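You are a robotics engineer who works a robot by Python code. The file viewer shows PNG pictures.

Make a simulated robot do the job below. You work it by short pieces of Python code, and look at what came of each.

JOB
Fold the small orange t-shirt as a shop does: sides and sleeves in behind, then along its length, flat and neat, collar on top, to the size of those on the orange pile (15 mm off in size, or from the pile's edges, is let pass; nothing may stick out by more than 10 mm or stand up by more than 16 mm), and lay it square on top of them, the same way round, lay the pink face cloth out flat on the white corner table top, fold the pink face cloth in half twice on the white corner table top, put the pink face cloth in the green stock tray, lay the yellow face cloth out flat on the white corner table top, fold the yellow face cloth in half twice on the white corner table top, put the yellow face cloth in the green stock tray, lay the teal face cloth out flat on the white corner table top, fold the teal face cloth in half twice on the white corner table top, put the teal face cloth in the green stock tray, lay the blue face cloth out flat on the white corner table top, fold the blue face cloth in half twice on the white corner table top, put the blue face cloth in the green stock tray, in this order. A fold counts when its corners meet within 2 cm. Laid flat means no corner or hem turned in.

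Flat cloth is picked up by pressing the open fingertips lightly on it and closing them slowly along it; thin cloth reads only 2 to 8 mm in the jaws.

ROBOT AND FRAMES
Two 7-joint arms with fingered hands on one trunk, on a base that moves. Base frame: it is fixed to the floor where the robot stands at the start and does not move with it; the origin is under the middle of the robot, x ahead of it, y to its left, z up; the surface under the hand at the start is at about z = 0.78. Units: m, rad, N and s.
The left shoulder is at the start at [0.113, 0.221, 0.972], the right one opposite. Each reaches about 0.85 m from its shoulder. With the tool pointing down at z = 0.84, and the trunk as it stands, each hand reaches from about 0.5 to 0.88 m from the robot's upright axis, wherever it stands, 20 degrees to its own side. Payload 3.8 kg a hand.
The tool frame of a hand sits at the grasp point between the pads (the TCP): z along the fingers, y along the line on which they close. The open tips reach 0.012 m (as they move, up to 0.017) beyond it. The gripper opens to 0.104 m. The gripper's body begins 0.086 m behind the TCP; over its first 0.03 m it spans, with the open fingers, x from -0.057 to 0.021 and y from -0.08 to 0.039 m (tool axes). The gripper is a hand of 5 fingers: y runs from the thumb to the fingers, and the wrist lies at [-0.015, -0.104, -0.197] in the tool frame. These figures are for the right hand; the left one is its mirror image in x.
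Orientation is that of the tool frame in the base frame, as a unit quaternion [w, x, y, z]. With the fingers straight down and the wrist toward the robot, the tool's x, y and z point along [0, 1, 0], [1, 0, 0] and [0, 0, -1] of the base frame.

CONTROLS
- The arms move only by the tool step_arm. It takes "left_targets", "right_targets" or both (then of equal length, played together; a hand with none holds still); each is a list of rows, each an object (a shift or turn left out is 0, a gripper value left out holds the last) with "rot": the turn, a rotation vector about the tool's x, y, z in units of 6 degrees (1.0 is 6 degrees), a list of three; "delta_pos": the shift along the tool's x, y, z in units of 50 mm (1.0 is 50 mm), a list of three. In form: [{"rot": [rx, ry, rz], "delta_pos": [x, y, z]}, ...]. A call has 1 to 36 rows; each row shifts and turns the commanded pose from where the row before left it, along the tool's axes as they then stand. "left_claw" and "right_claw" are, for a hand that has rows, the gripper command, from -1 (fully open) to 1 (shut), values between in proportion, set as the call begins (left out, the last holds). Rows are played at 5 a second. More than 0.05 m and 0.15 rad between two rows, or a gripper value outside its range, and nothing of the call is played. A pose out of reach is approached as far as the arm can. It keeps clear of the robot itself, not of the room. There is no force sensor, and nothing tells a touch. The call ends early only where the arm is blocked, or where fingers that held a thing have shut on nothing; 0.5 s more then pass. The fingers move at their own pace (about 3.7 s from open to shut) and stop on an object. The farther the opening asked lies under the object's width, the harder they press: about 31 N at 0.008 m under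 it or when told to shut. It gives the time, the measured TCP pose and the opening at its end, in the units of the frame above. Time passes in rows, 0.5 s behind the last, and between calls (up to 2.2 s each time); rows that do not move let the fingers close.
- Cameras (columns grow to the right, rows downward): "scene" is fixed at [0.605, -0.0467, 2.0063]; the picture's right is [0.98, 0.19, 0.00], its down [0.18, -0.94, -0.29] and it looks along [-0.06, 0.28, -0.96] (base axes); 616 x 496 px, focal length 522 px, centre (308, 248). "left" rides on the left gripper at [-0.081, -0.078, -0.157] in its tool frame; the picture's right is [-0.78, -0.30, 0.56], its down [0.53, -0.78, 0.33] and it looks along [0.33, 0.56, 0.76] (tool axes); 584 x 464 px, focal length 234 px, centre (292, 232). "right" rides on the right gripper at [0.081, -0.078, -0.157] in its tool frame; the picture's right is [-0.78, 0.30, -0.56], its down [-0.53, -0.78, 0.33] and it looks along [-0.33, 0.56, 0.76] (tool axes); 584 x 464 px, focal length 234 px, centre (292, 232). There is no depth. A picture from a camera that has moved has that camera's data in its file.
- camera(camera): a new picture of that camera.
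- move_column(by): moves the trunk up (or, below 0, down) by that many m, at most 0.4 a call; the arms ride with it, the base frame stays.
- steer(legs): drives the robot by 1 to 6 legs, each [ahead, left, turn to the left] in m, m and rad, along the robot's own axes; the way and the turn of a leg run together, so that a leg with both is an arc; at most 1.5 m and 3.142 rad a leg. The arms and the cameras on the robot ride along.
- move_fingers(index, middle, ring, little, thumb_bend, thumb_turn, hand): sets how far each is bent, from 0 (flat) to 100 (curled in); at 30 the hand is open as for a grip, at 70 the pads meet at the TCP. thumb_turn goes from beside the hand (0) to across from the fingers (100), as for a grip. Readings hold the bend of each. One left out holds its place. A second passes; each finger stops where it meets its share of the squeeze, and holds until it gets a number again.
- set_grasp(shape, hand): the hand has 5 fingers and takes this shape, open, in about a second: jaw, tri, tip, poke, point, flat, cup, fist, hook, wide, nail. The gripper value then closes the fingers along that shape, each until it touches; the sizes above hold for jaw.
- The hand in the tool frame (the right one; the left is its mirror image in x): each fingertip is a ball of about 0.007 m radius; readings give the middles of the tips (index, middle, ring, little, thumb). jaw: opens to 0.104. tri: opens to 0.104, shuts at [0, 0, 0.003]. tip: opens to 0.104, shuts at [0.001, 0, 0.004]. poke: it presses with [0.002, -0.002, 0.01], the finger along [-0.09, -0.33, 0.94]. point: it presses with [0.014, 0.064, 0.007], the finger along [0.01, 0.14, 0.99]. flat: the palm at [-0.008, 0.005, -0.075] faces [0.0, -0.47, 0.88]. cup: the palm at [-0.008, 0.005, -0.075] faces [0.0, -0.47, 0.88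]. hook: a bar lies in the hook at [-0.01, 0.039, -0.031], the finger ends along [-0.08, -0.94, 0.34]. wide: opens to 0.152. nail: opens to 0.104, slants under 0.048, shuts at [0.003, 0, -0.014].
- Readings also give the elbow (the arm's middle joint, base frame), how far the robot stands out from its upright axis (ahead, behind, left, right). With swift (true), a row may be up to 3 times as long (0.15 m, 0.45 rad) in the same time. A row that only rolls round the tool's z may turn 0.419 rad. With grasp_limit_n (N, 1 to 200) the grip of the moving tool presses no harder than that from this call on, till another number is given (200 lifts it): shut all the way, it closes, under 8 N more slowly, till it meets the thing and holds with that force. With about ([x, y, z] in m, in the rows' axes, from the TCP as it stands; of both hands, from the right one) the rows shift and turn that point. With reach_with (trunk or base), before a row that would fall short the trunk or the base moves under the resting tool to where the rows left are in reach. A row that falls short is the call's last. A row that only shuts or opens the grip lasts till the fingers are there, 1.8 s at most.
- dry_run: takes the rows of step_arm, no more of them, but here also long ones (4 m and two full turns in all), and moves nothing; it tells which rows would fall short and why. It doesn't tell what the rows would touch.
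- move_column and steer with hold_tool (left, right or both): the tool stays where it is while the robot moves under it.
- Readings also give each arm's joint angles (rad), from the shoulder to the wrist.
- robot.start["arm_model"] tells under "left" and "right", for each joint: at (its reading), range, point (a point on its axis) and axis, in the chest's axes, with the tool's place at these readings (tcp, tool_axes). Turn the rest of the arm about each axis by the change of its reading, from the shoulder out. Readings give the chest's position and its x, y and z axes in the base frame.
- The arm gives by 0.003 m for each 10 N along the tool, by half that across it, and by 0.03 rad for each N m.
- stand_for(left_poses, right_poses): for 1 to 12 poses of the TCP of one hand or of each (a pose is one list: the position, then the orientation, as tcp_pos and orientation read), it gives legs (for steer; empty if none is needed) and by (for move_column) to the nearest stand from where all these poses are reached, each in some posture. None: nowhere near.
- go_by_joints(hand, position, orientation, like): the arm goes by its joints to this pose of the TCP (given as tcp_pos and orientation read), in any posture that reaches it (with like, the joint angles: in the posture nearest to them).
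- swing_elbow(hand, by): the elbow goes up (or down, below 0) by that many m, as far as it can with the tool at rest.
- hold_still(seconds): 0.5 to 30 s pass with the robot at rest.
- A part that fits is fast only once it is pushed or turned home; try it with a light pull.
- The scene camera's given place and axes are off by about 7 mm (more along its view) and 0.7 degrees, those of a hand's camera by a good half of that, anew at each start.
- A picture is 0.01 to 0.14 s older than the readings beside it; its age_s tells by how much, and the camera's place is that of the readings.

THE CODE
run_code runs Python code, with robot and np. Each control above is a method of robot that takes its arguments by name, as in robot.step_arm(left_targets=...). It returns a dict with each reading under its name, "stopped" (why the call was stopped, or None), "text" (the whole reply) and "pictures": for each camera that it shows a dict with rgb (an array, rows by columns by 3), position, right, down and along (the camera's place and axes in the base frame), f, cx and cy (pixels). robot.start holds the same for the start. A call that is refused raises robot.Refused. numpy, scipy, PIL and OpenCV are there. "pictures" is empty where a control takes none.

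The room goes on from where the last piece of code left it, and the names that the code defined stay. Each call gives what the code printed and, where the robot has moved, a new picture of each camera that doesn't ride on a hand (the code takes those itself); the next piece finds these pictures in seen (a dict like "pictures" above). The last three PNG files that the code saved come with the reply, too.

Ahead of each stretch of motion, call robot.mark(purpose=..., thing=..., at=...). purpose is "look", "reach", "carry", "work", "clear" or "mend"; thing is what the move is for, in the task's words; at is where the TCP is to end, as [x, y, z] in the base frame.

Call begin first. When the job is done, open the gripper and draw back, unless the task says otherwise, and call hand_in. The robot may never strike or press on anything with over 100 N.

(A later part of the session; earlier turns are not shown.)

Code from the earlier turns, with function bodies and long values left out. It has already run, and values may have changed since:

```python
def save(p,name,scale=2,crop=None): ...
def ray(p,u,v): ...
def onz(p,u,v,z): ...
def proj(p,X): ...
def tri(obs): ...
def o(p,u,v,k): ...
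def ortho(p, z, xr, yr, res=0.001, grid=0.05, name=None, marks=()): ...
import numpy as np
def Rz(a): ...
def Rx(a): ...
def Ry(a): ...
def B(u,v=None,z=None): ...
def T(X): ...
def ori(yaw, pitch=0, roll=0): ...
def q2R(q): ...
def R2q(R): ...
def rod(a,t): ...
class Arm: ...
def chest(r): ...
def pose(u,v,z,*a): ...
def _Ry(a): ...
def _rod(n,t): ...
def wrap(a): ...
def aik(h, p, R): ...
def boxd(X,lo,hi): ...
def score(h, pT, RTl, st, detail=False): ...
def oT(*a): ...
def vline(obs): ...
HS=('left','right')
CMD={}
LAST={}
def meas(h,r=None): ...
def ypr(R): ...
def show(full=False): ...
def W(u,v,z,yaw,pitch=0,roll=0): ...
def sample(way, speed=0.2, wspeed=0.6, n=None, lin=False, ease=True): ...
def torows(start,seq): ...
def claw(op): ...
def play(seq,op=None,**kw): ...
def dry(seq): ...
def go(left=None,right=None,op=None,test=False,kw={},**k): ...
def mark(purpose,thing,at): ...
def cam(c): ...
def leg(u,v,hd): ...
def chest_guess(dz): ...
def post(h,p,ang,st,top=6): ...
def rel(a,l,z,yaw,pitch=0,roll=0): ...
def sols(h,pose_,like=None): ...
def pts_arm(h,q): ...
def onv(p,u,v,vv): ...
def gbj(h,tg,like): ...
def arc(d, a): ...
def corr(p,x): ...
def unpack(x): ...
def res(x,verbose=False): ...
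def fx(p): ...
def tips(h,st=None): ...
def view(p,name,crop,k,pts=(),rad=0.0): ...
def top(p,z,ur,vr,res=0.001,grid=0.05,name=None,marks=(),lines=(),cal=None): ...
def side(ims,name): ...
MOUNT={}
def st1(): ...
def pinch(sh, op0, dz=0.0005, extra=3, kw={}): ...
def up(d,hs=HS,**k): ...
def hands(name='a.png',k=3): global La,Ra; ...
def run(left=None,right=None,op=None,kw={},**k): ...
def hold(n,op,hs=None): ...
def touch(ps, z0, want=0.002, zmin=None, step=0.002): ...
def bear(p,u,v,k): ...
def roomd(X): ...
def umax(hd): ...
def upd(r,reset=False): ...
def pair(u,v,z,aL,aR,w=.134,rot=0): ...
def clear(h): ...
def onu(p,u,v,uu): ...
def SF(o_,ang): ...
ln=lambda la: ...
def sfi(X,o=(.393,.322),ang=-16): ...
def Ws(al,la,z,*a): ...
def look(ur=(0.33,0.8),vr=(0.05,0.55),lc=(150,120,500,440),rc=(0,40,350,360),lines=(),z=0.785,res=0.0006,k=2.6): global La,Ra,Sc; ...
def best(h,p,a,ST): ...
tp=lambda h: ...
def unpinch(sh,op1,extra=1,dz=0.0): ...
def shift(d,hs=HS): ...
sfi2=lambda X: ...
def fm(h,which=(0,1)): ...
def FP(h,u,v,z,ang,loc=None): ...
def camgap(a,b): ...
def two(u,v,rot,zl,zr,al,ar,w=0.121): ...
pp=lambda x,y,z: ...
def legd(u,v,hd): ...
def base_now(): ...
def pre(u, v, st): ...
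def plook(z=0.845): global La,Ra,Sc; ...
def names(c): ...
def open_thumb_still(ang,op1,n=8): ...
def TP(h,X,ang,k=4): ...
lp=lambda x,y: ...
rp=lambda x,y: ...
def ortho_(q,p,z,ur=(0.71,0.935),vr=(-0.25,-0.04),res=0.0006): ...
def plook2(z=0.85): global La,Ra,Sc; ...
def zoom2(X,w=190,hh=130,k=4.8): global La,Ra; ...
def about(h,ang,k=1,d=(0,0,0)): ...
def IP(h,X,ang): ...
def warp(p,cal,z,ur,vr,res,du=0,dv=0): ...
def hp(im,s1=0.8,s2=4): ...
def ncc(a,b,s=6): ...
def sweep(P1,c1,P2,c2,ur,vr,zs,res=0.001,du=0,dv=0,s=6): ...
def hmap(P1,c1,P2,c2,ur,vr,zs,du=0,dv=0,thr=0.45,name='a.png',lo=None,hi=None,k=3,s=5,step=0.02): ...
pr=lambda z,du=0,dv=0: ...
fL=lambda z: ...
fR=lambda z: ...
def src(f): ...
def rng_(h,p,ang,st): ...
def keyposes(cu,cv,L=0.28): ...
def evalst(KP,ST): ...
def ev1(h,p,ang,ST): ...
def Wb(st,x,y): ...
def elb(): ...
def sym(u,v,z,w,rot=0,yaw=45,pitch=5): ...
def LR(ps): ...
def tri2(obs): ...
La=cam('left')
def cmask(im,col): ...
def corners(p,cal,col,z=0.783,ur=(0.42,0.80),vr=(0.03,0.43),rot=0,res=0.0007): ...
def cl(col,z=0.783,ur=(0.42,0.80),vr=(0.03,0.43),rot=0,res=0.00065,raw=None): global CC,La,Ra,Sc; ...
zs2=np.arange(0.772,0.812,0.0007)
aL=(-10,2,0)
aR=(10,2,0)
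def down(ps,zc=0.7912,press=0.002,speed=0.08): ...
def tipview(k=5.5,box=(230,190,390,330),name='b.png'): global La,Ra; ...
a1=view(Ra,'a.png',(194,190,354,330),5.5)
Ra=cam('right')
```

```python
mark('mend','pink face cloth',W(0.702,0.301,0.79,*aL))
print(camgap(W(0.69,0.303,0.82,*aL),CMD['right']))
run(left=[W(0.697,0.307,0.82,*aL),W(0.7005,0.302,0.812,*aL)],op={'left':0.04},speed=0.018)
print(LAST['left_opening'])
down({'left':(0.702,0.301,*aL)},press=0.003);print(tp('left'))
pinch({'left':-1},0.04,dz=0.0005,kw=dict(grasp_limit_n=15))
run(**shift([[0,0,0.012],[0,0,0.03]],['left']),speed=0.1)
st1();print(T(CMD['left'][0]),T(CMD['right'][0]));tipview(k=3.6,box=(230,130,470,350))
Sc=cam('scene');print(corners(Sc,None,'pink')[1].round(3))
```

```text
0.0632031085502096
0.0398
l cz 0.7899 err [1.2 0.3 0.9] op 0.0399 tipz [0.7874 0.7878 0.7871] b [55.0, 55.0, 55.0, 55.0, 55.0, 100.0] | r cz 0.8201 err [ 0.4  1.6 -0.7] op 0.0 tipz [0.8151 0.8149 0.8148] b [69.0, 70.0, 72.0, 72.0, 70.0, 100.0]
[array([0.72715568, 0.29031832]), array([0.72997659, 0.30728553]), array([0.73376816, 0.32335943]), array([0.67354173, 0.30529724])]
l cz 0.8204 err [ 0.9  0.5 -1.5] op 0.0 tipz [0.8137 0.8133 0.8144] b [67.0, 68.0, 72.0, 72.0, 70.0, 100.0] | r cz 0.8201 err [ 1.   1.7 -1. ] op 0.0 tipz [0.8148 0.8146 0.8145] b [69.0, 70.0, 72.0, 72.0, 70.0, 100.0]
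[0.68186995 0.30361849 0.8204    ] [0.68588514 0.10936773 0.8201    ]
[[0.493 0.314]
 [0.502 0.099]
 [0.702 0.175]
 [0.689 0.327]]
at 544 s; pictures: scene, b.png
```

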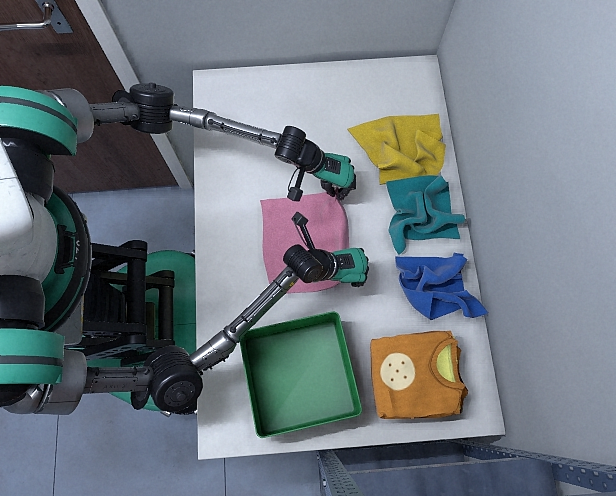

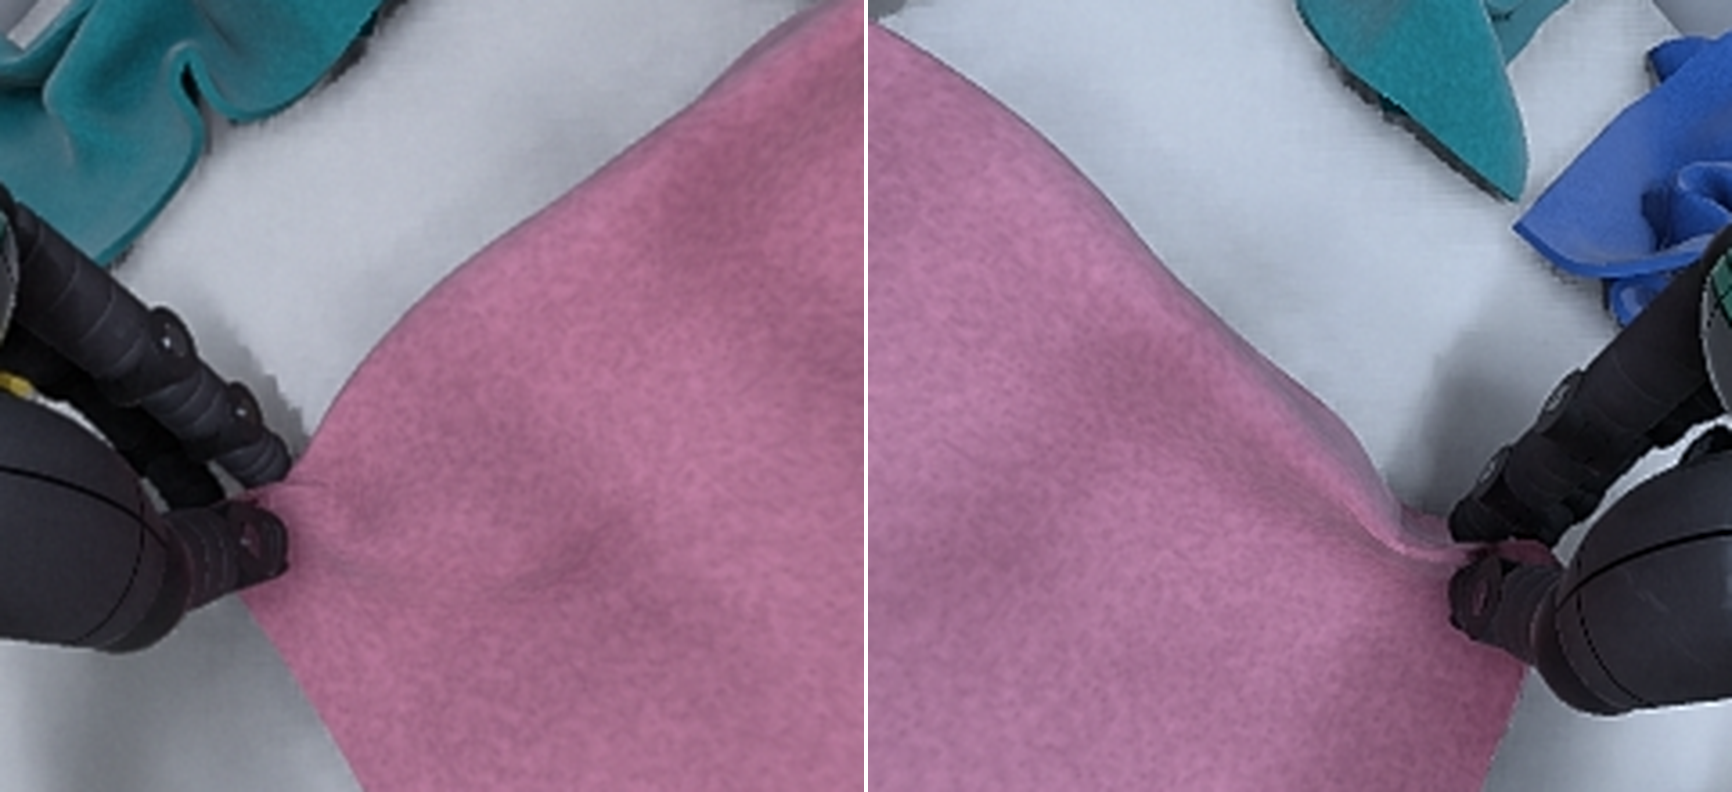

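```python
mark('work','pink face cloth',W(0.545,0.30,0.81,-10,35))
wp=[(0.655,0.849,8,0.25),(0.615,0.860,18,0.5),(0.575,0.838,28,0.8),(0.546,0.812,35,1)]
run(left=[W(u_-0.003,0.3036+(0.300-0.3036)*f,z_,-10,p_,0) for u_,z_,p_,f in wp],right=[W(u_+0.003,0.1094+(0.100-0.1094)*f,z_,10,p_,0) for u_,z_,p_,f in wp],speed=0.1)
st1();elb();tipview(k=2.9,box=(230,100,530,380))
```

```text
l cz 0.8120 err [ 1.5  0.3 -1.7] op 0.0 tipz [0.8095 0.8095 0.802 ] b [66.0, 68.0, 72.0, 72.0, 70.0, 100.0] | r cz 0.8120 err [ 1.2  2.  -1.2] op 0.0 tipz [0.8086 0.8096 0.8024] b [69.0, 70.0, 72.0, 72.0, 70.0, 100.0]
l elbow [0.067 0.514 0.94 ] r elbow [ 0.165 -0.215  0.906]
at 547 s; pictures: scene, b.png
```

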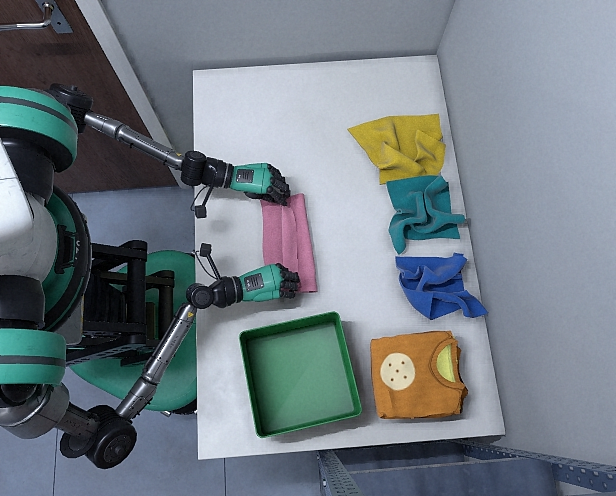

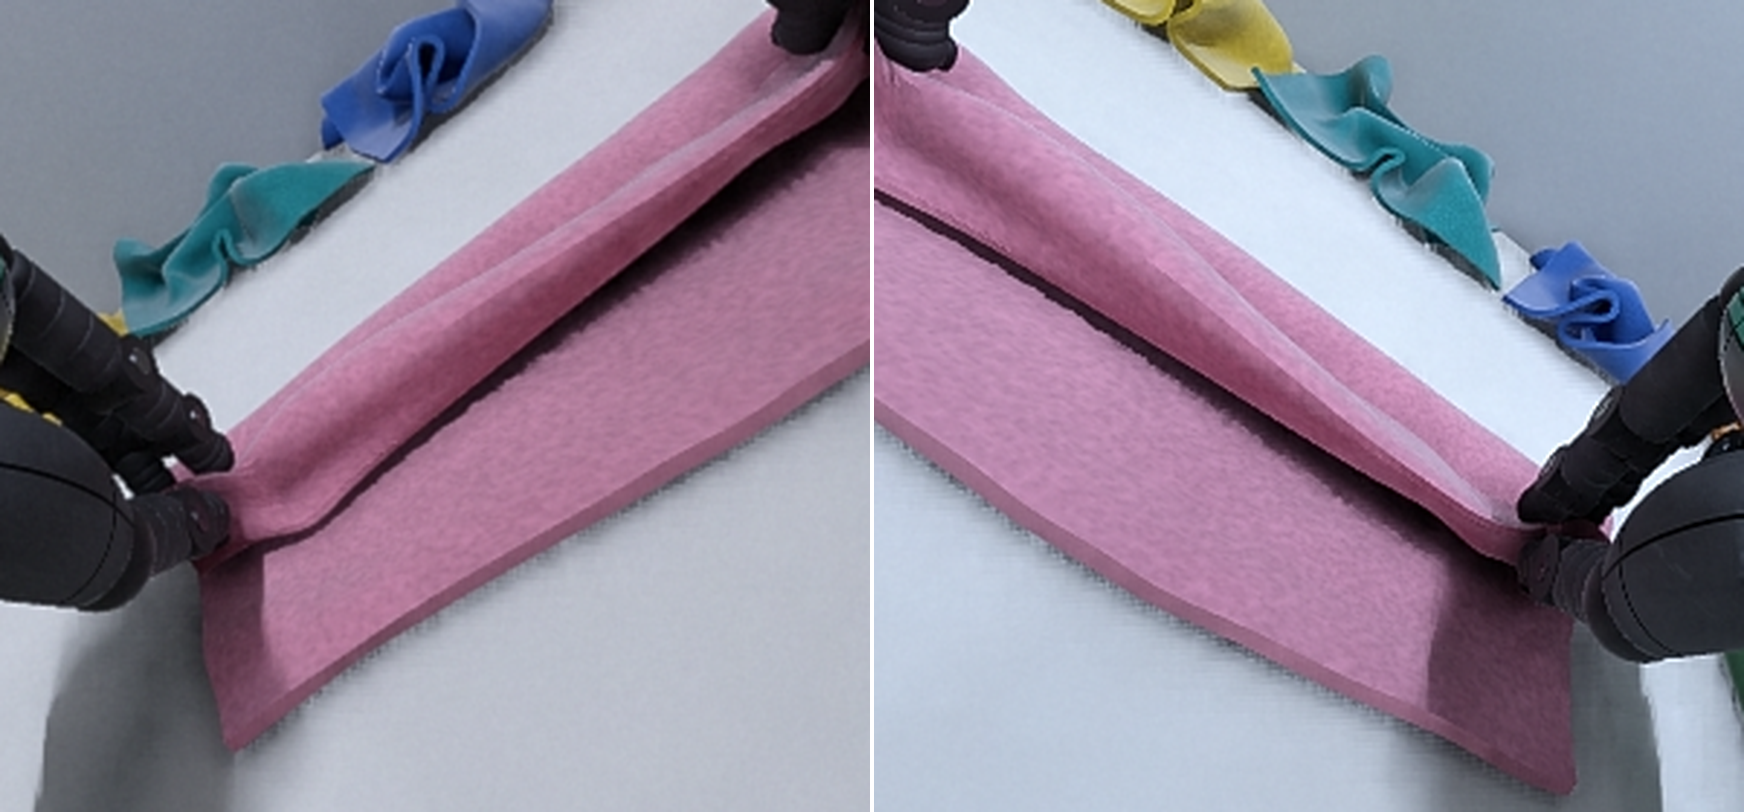

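```python
mark('clear','pink face cloth',W(0.50,0.30,0.87,-15,15))
play({h:[(CMD[h][0]+np.array([0,0,0.006*min(1,(i+1)/5)]),CMD[h][1]) for i in range(6)] for h in HS},{h:0.04 for h in HS})
tipview(k=2.9,box=(230,100,530,380),name='a.png')
run(left=[W(0.52,0.30,0.828,-10,28,0),W(0.505,0.30,0.86,-14,15,0),W(0.53,0.31,0.90,-25,5,0)],right=[W(0.526,0.10,0.828,10,28,0),W(0.511,0.10,0.86,14,15,0),W(0.53,0.09,0.90,25,5,0)],speed=0.12)
st1();elb();tipview(k=2.4,box=(200,60,560,380))
```

```text
l cz 0.9000 err [ 2.1  1.1 -1.3] op 0.0406 tipz [0.8975 0.8963 0.8941] b [55.0, 55.0, 54.0, 54.0, 55.0, 100.0] | r cz 0.9000 err [ 1.6  1.8 -0.8] op 0.0399 tipz [0.8974 0.898  0.8937] b [54.0, 55.0, 54.0, 55.0, 53.0, 100.0]
l elbow [0.175 0.577 1.032] r elbow [ 0.253 -0.217  0.949]
at 550 s; pictures: scene, a.png, b.png
```

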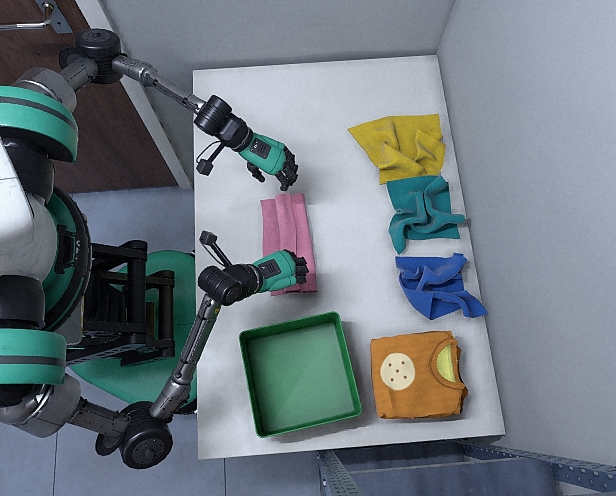

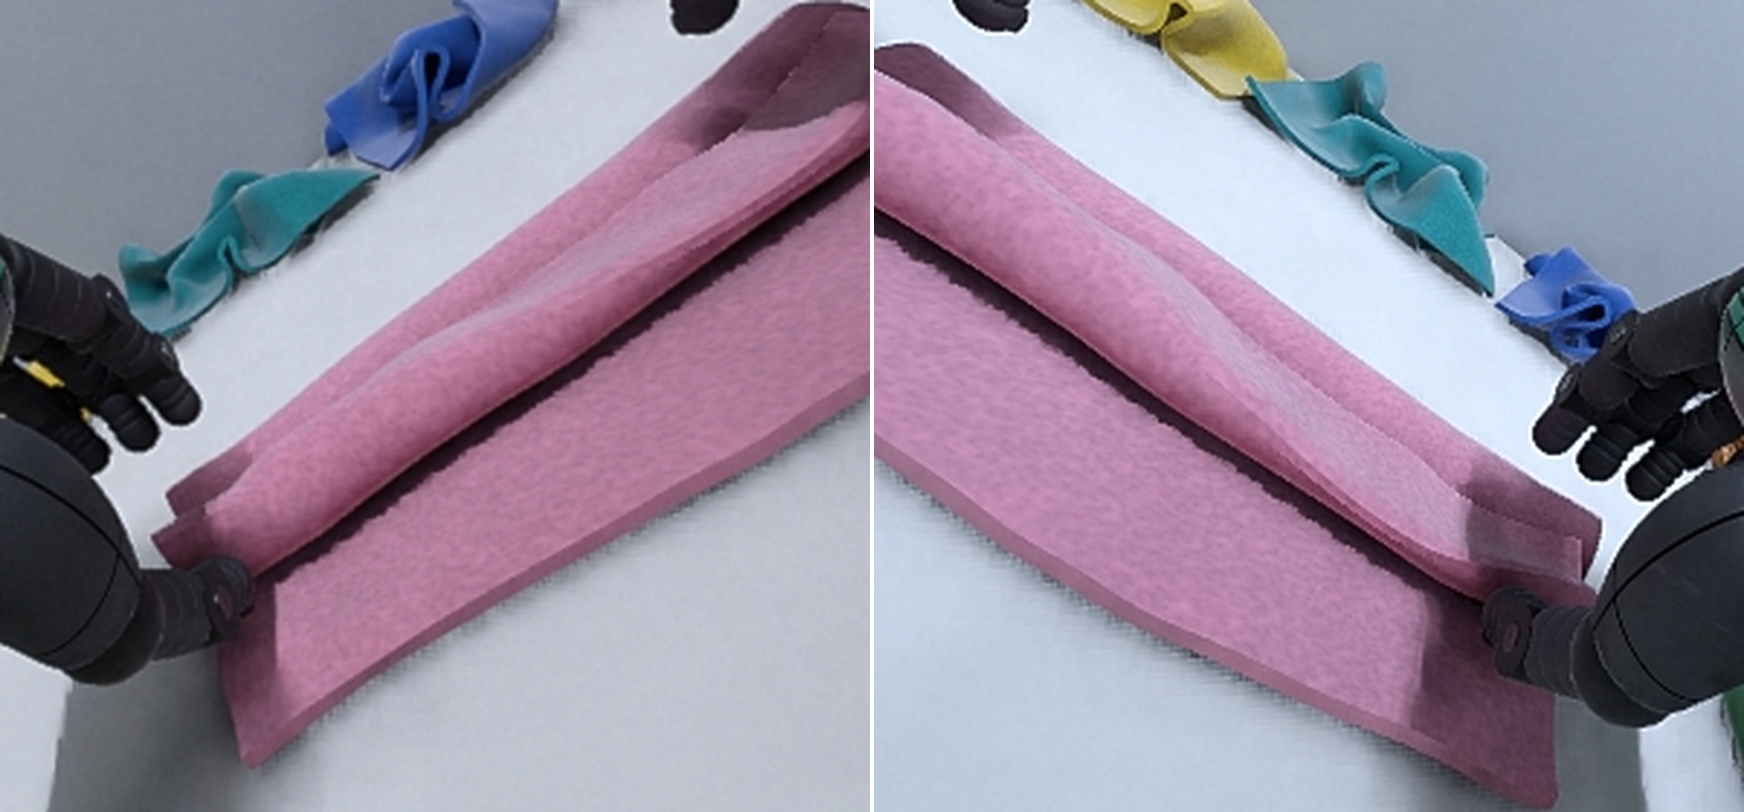

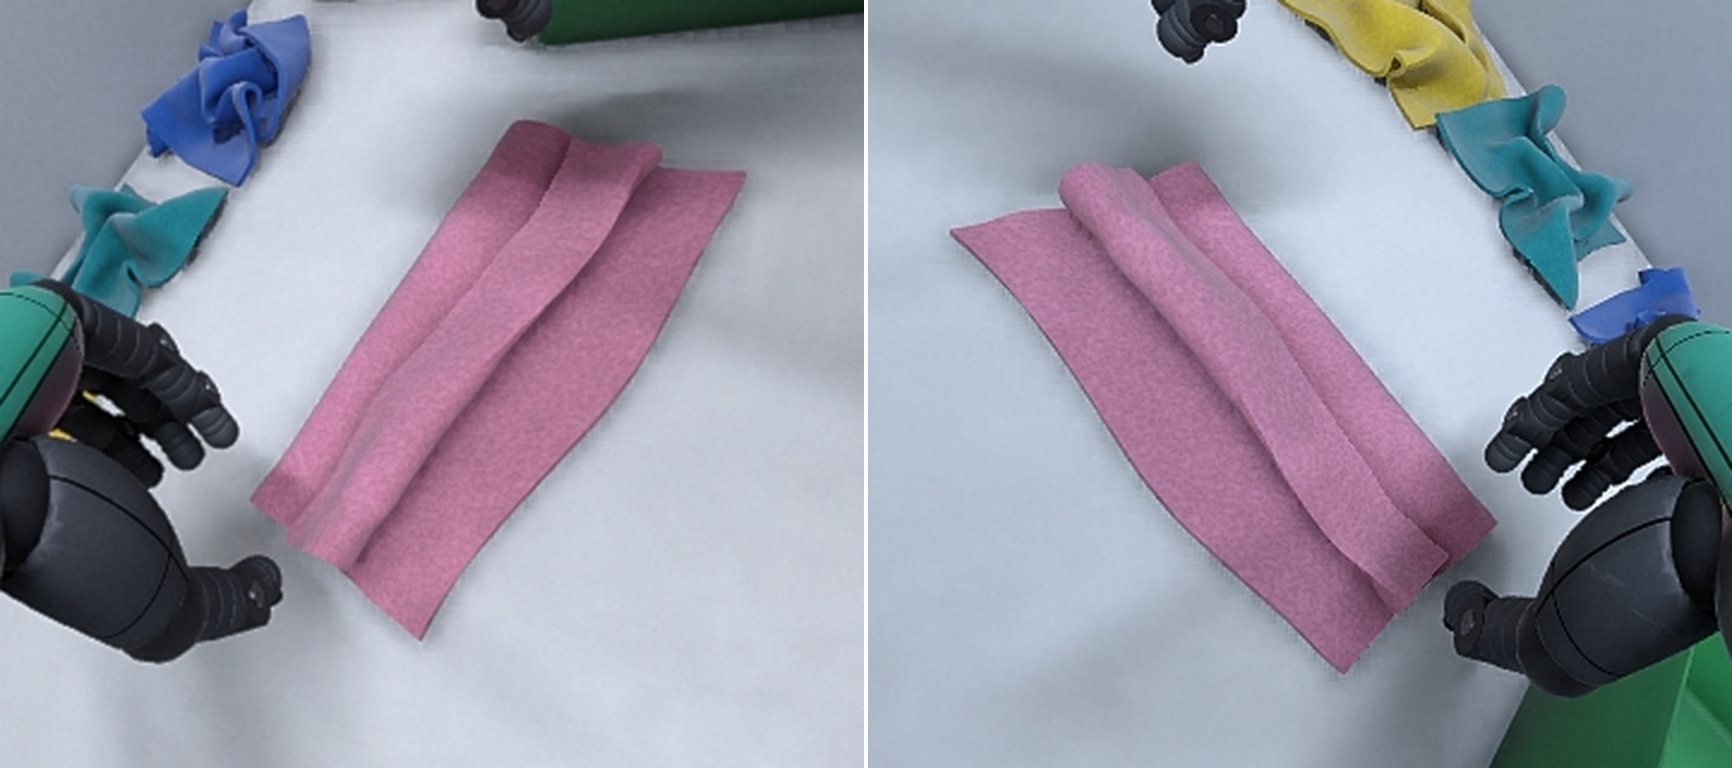

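```python
cl('pink',z=0.789,ur=(0.45,0.66),vr=(0.04,0.36),res=0.0005)
Zm,Mm=hmap(La,MOUNT['left'],Ra,MOUNT['right'],(0.48,0.63),(0.07,0.34),zs2,du=0.004,name='c.png',s=3,k=3,step=0.015)
```

```text
L nl,nr,fr,fl [[0.489, 0.316], [0.502, 0.074], [0.617, 0.061], [0.605, 0.323]]
R nl,nr,fr,fl [[0.484, 0.311], [0.497, 0.071], [0.612, 0.068], [0.598, 0.326]]
S nl,nr,fr,fl [[0.494, 0.312], [0.506, 0.066], [0.614, 0.067], [0.601, 0.322]]
at 550 s; pictures: a.png, c.png
```

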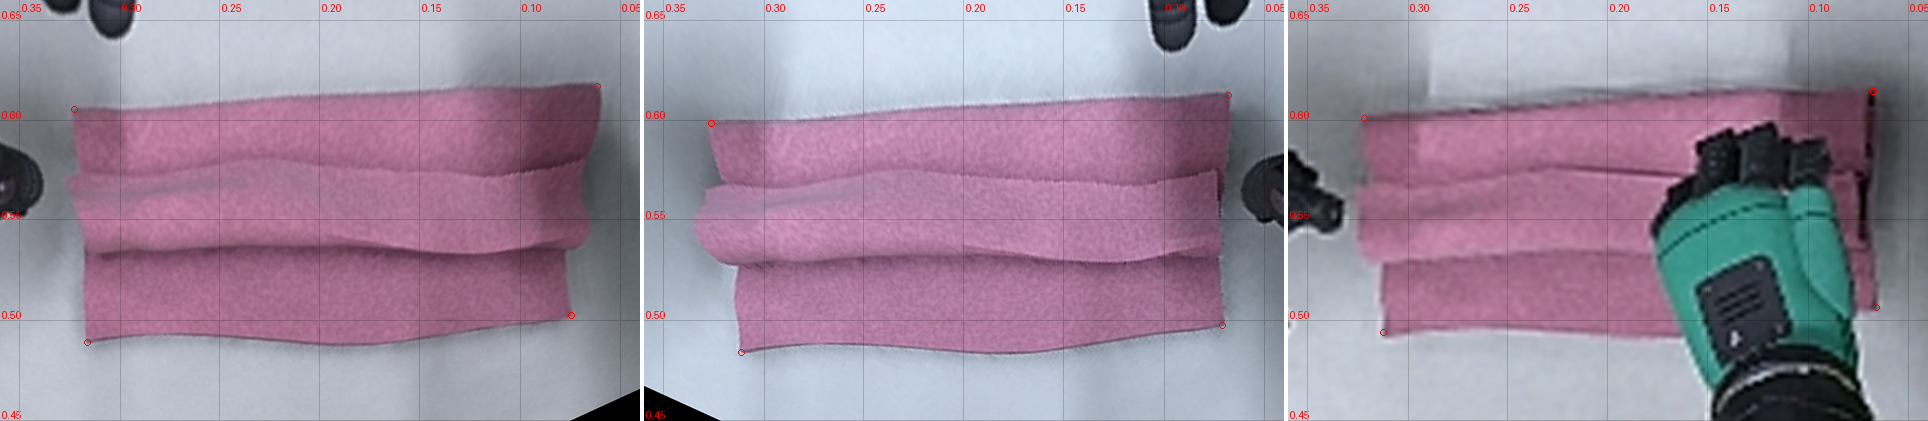

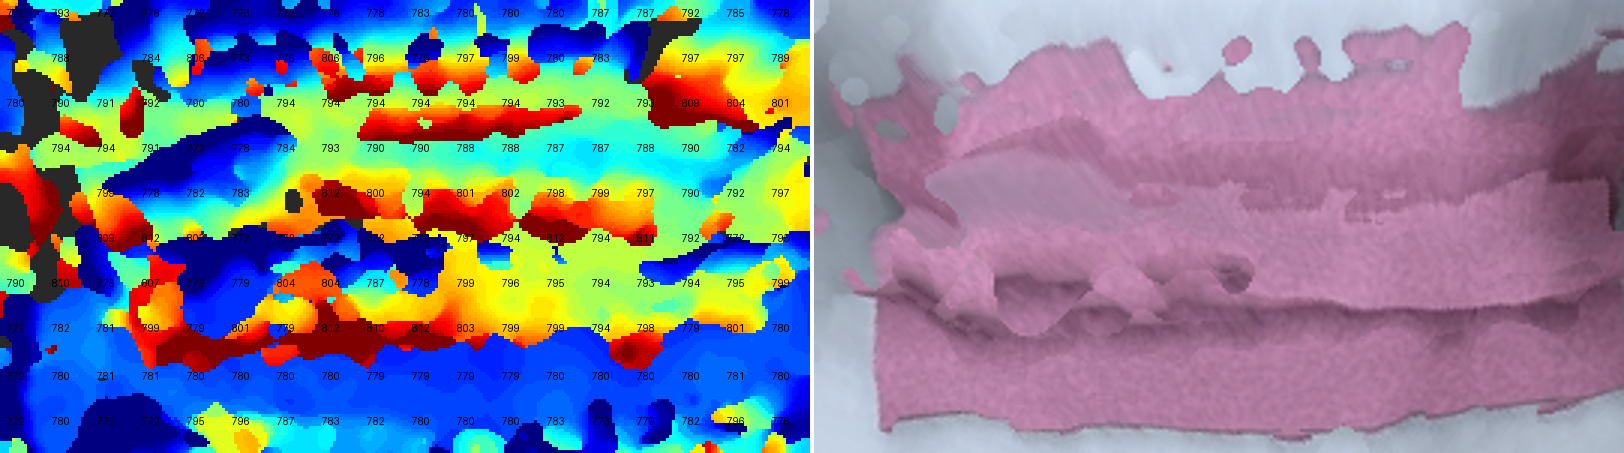

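```python
mark('work','pink face cloth',FP('left',0.475,0.293,0.794,(-8,-8,0)))
aSL=(-8,-8,0);aSR=(8,-8,0)
fl=lambda u_,z_:FP('left',u_,0.293,z_+0.0015,aSL);fr=lambda u_,z_:FP('right',u_+0.006,0.099,z_+0.0015,aSR)
print(camgap(fl(0.58,0.8),fr(0.58,0.8)))
run(left=[fl(0.578,0.84),fl(0.582,0.803),fl(0.578,0.7945),fl(0.55,0.7945),fl(0.53,0.7945)],right=[fr(0.578,0.84),fr(0.582,0.803),fr(0.578,0.7945),fr(0.55,0.7945),fr(0.53,0.7945)],speed=0.08)
st1();tipview(k=2.9,box=(230,100,530,380))
```

```text
0.05099121080147617
l cz 0.8039 err [ 1.6  0.5 -1.2] op 0.0406 tipz [0.7954 0.7942 0.8046] b [55.0, 55.0, 54.0, 54.0, 55.0, 100.0] | r cz 0.8036 err [ 1.3  1.5 -0.4] op 0.0399 tipz [0.7953 0.796  0.8041] b [54.0, 55.0, 54.0, 55.0, 53.0, 100.0]
at 553 s; pictures: scene, b.png
```

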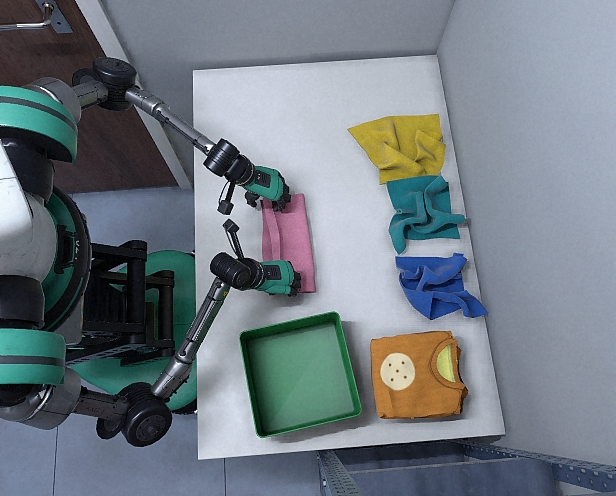

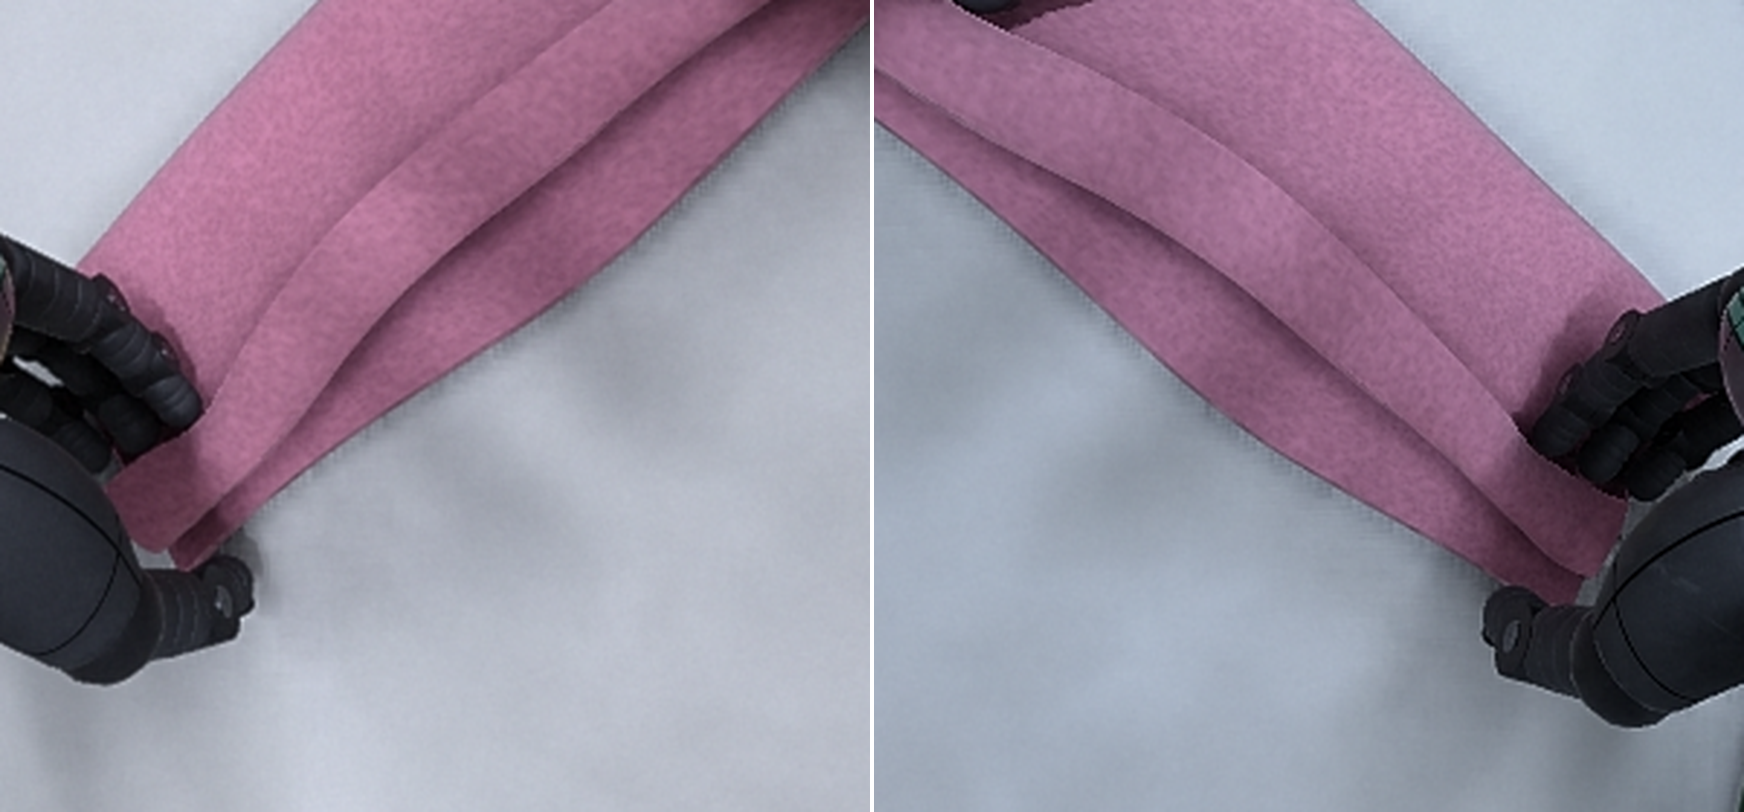

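```python
run(left=[fl(0.50,0.7935),fl(0.478,0.7935),fl(0.472,0.815),W(0.49,0.30,0.89,-25,0,0)],right=[fr(0.50,0.7935),fr(0.478,0.7935),fr(0.472,0.815),W(0.50,0.09,0.89,25,0,0)],speed=0.09)
st1();elb();tipview(k=2.4,box=(200,60,560,380))
cl('pink',z=0.785,ur=(0.45,0.66),vr=(0.04,0.36),res=0.0005)
```

```text
l cz 0.8900 err [ 1.5  0.3 -1.2] op 0.0406 tipz [0.8853 0.8841 0.8866] b [55.0, 55.0, 54.0, 54.0, 55.0, 100.0] | r cz 0.8900 err [ 1.4  1.9 -1.6] op 0.0399 tipz [0.8841 0.8846 0.8855] b [54.0, 55.0, 54.0, 55.0, 53.0, 100.0]
l elbow [0.167 0.585 1.041] r elbow [ 0.251 -0.215  0.947]
L nl,nr,fr,fl [[0.452, 0.321], [0.45, 0.076], [0.582, 0.054], [0.585, 0.319]]
R nl,nr,fr,fl [[0.45, 0.323], [0.45, 0.076], [0.576, 0.061], [0.578, 0.324]]
S nl,nr,fr,fl [[0.451, 0.318], [0.459, 0.076], [0.577, 0.064], [0.578, 0.318]]
at 556 s; pictures: scene, b.png, a.png
```

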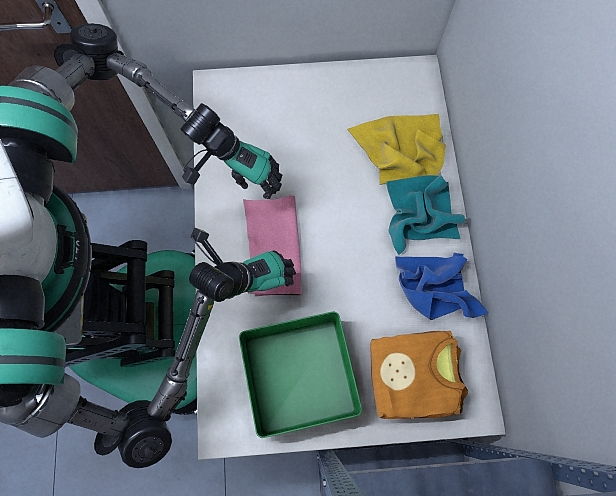

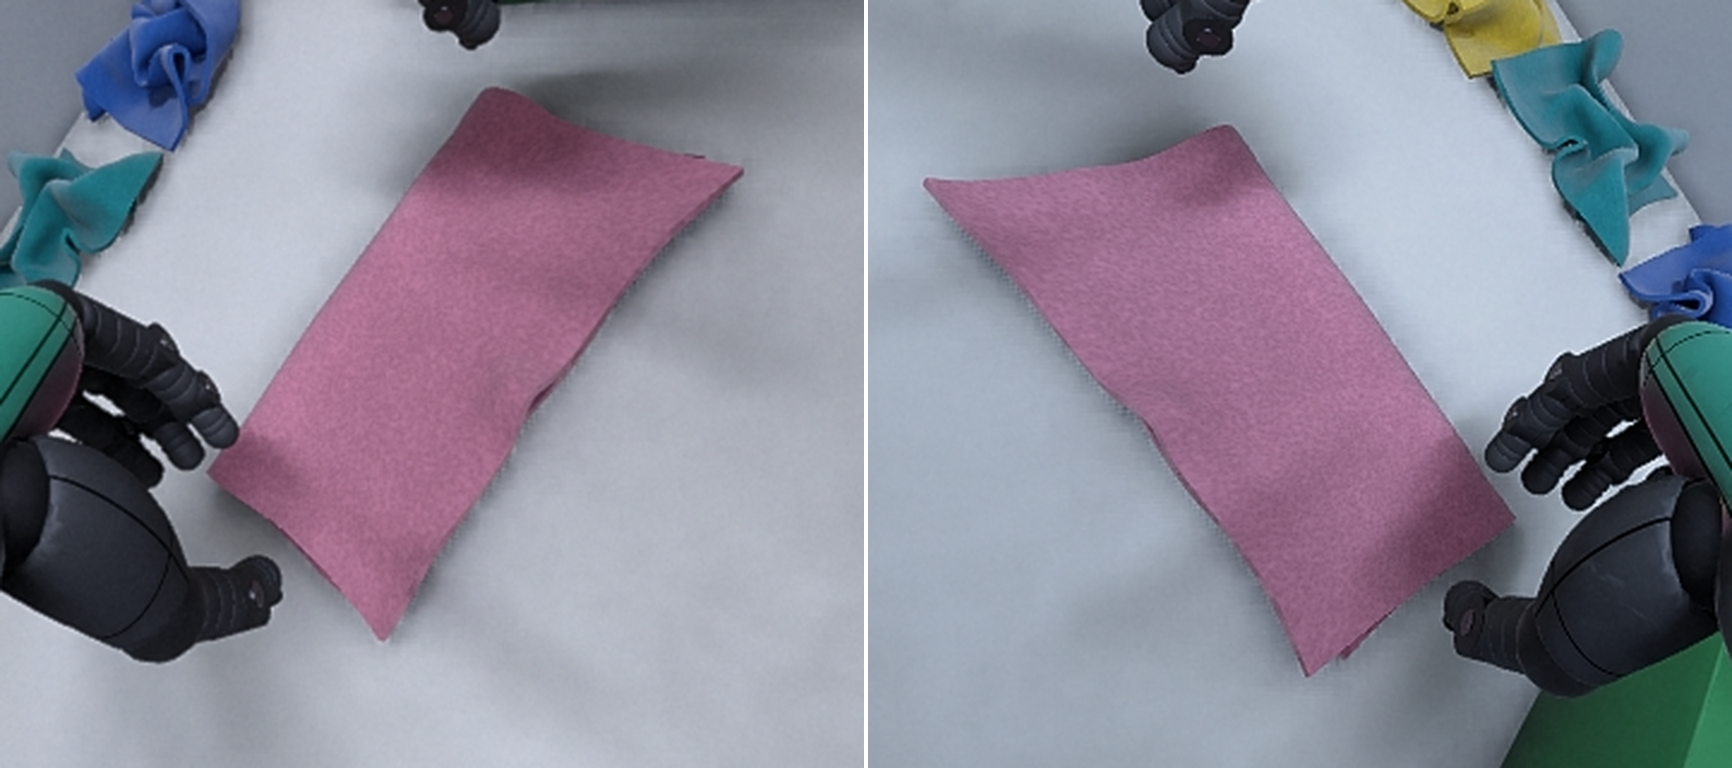

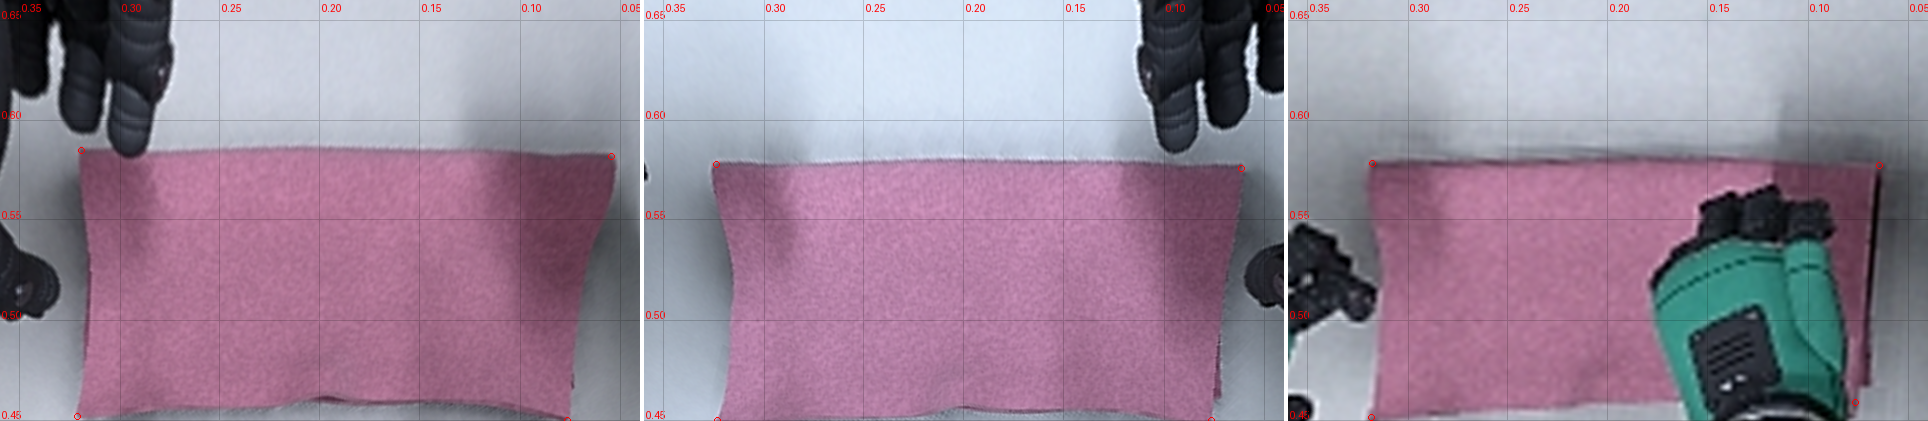

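```python
kw_=dict(res=0.00017,grid=0.01)
side([top(La,0.782,(0.43,0.53),(0.28,0.35),cal=MOUNT['left'],**kw_),top(Ra,0.782,(0.43,0.53),(0.28,0.35),cal=MOUNT['right'],**kw_),top(La,0.782,(0.43,0.53),(0.045,0.115),cal=MOUNT['left'],**kw_),top(Ra,0.782,(0.43,0.53),(0.045,0.115),cal=MOUNT['right'],**kw_)],'a.png')
side([view(La,'b.png',(300,250,400,340),9),view(Ra,'b.png',(170,270,270,360),9)],'b.png')
```

```text
at 556 s; pictures: a.png, b.png
```

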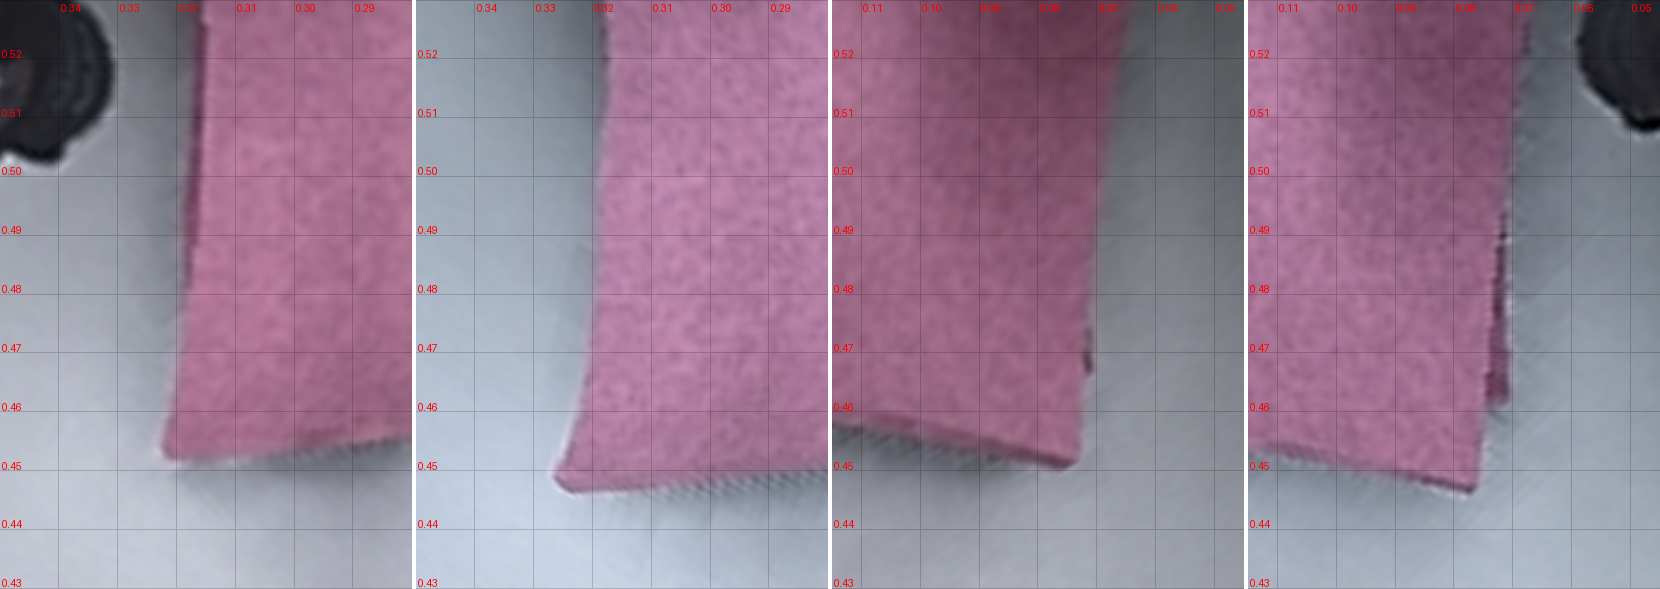

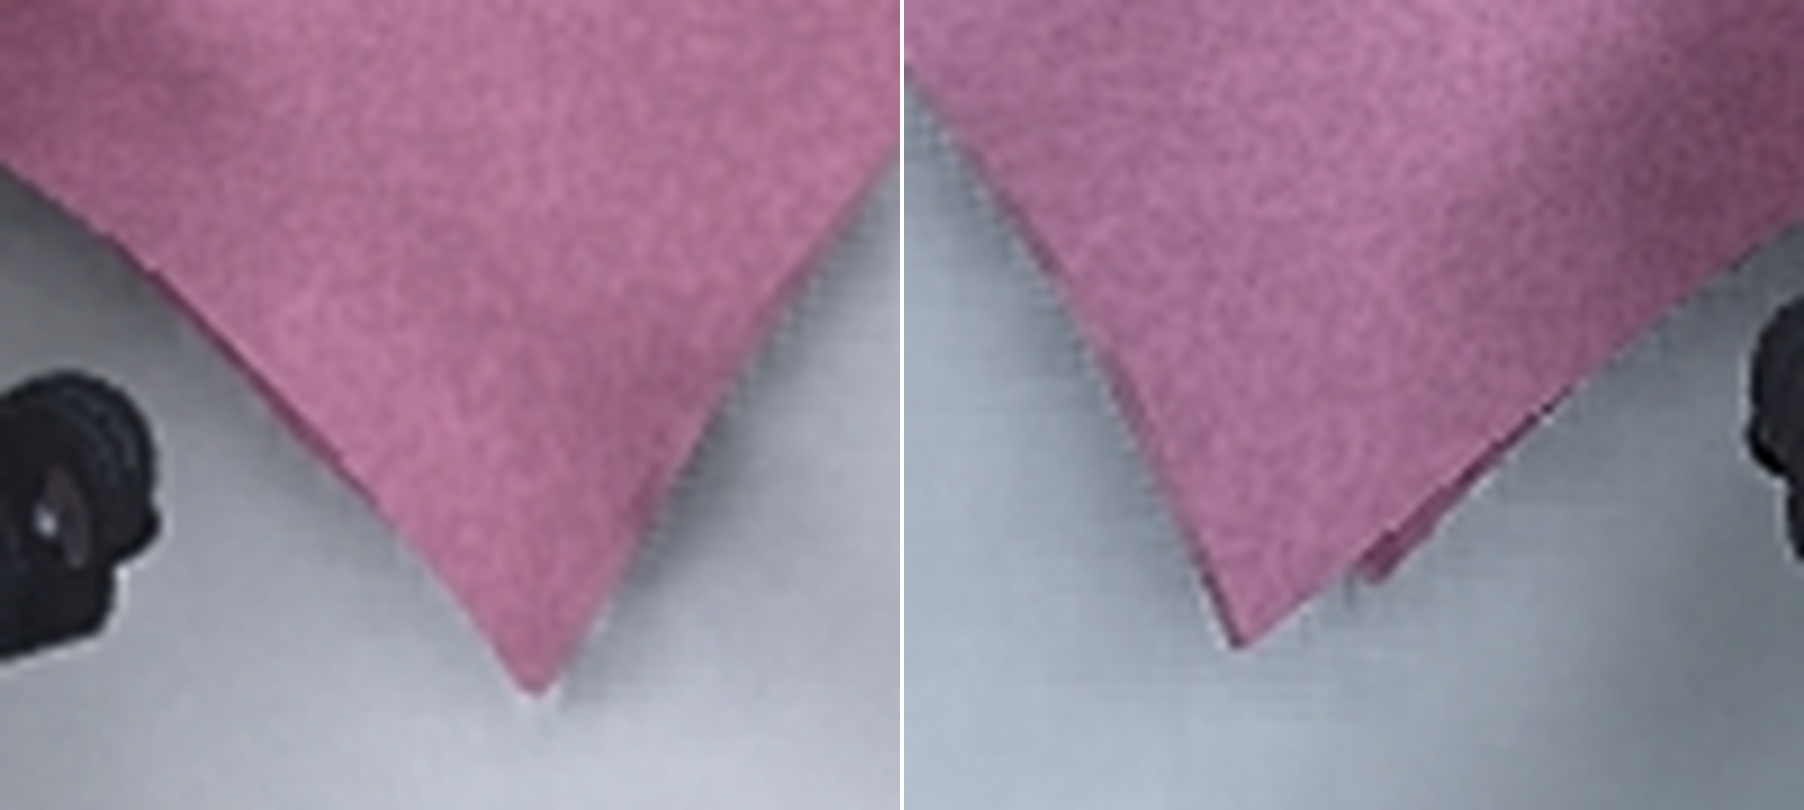

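```python
mark('mend','pink face cloth',W(0.50,0.303,0.79,-6,2))
aL=(-6,2,0);aR=(6,2,0)
run(left=[W(0.498,0.303,0.85,-14,2,0),W(0.501,0.3035,0.812,*aL)],right=[W(0.498,0.091,0.85,14,2,0),W(0.497,0.0905,0.812,*aR)],op={'left':0.074,'right':0.074},speed=0.06)
st1();print(tp('left'),tp('right'))
def thumbTCP(h,u,v,ang):
    p,Rm=TP(h,(u,v,0.8),ang);return (*T(p)[:2],*ang)
down({'left':thumbTCP('left',0.4585,0.308,aL),'right':thumbTCP('right',0.4545,0.087,aR)},zc=0.7918,press=0.0025)
print(tp('left'),tp('right'));tipview(k=4,box=(220,170,420,370))
```

```text
l cz 0.8120 err [ 1.2  0.1 -1.2] op 0.0727 tipz [0.8082 0.8087 0.8069] b [42.0, 42.0, 41.0, 44.0, 42.0, 99.0] | r cz 0.8120 err [ 1.5  1.3 -1.9] op 0.0721 tipz [0.8074 0.8071 0.8062] b [42.0, 42.0, 41.0, 43.0, 43.0, 99.0]
[array([0.5448575 , 0.29257062]), array([0.54713353, 0.3091248 ]), array([0.5502813, 0.3262048]), array([0.45785706, 0.30840964])] [array([0.54161786, 0.10295358]), array([0.54399104, 0.08580965]), array([0.54610282, 0.06984332]), array([0.45360531, 0.08715968])]
l cz 0.7905 err [1.3 0.4 1.5] op 0.0725 tipz [0.7897 0.7902 0.7873] b [42.0, 41.0, 41.0, 44.0, 43.0, 99.0] | r cz 0.7912 err [1.3 1.  1.8] op 0.072 tipz [0.7905 0.7914 0.7889] b [42.0, 42.0, 41.0, 43.0, 43.0, 99.0]
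[array([0.54560615, 0.29257287]), array([0.5478776 , 0.30912791]), array([0.55099393, 0.32621392]), array([0.4592191 , 0.30824051])] [array([0.54238956, 0.10233076]), array([0.54419535, 0.08542617]), array([0.54685736, 0.06921626]), array([0.45438311, 0.08653762])]
at 559 s; pictures: scene, b.png
```

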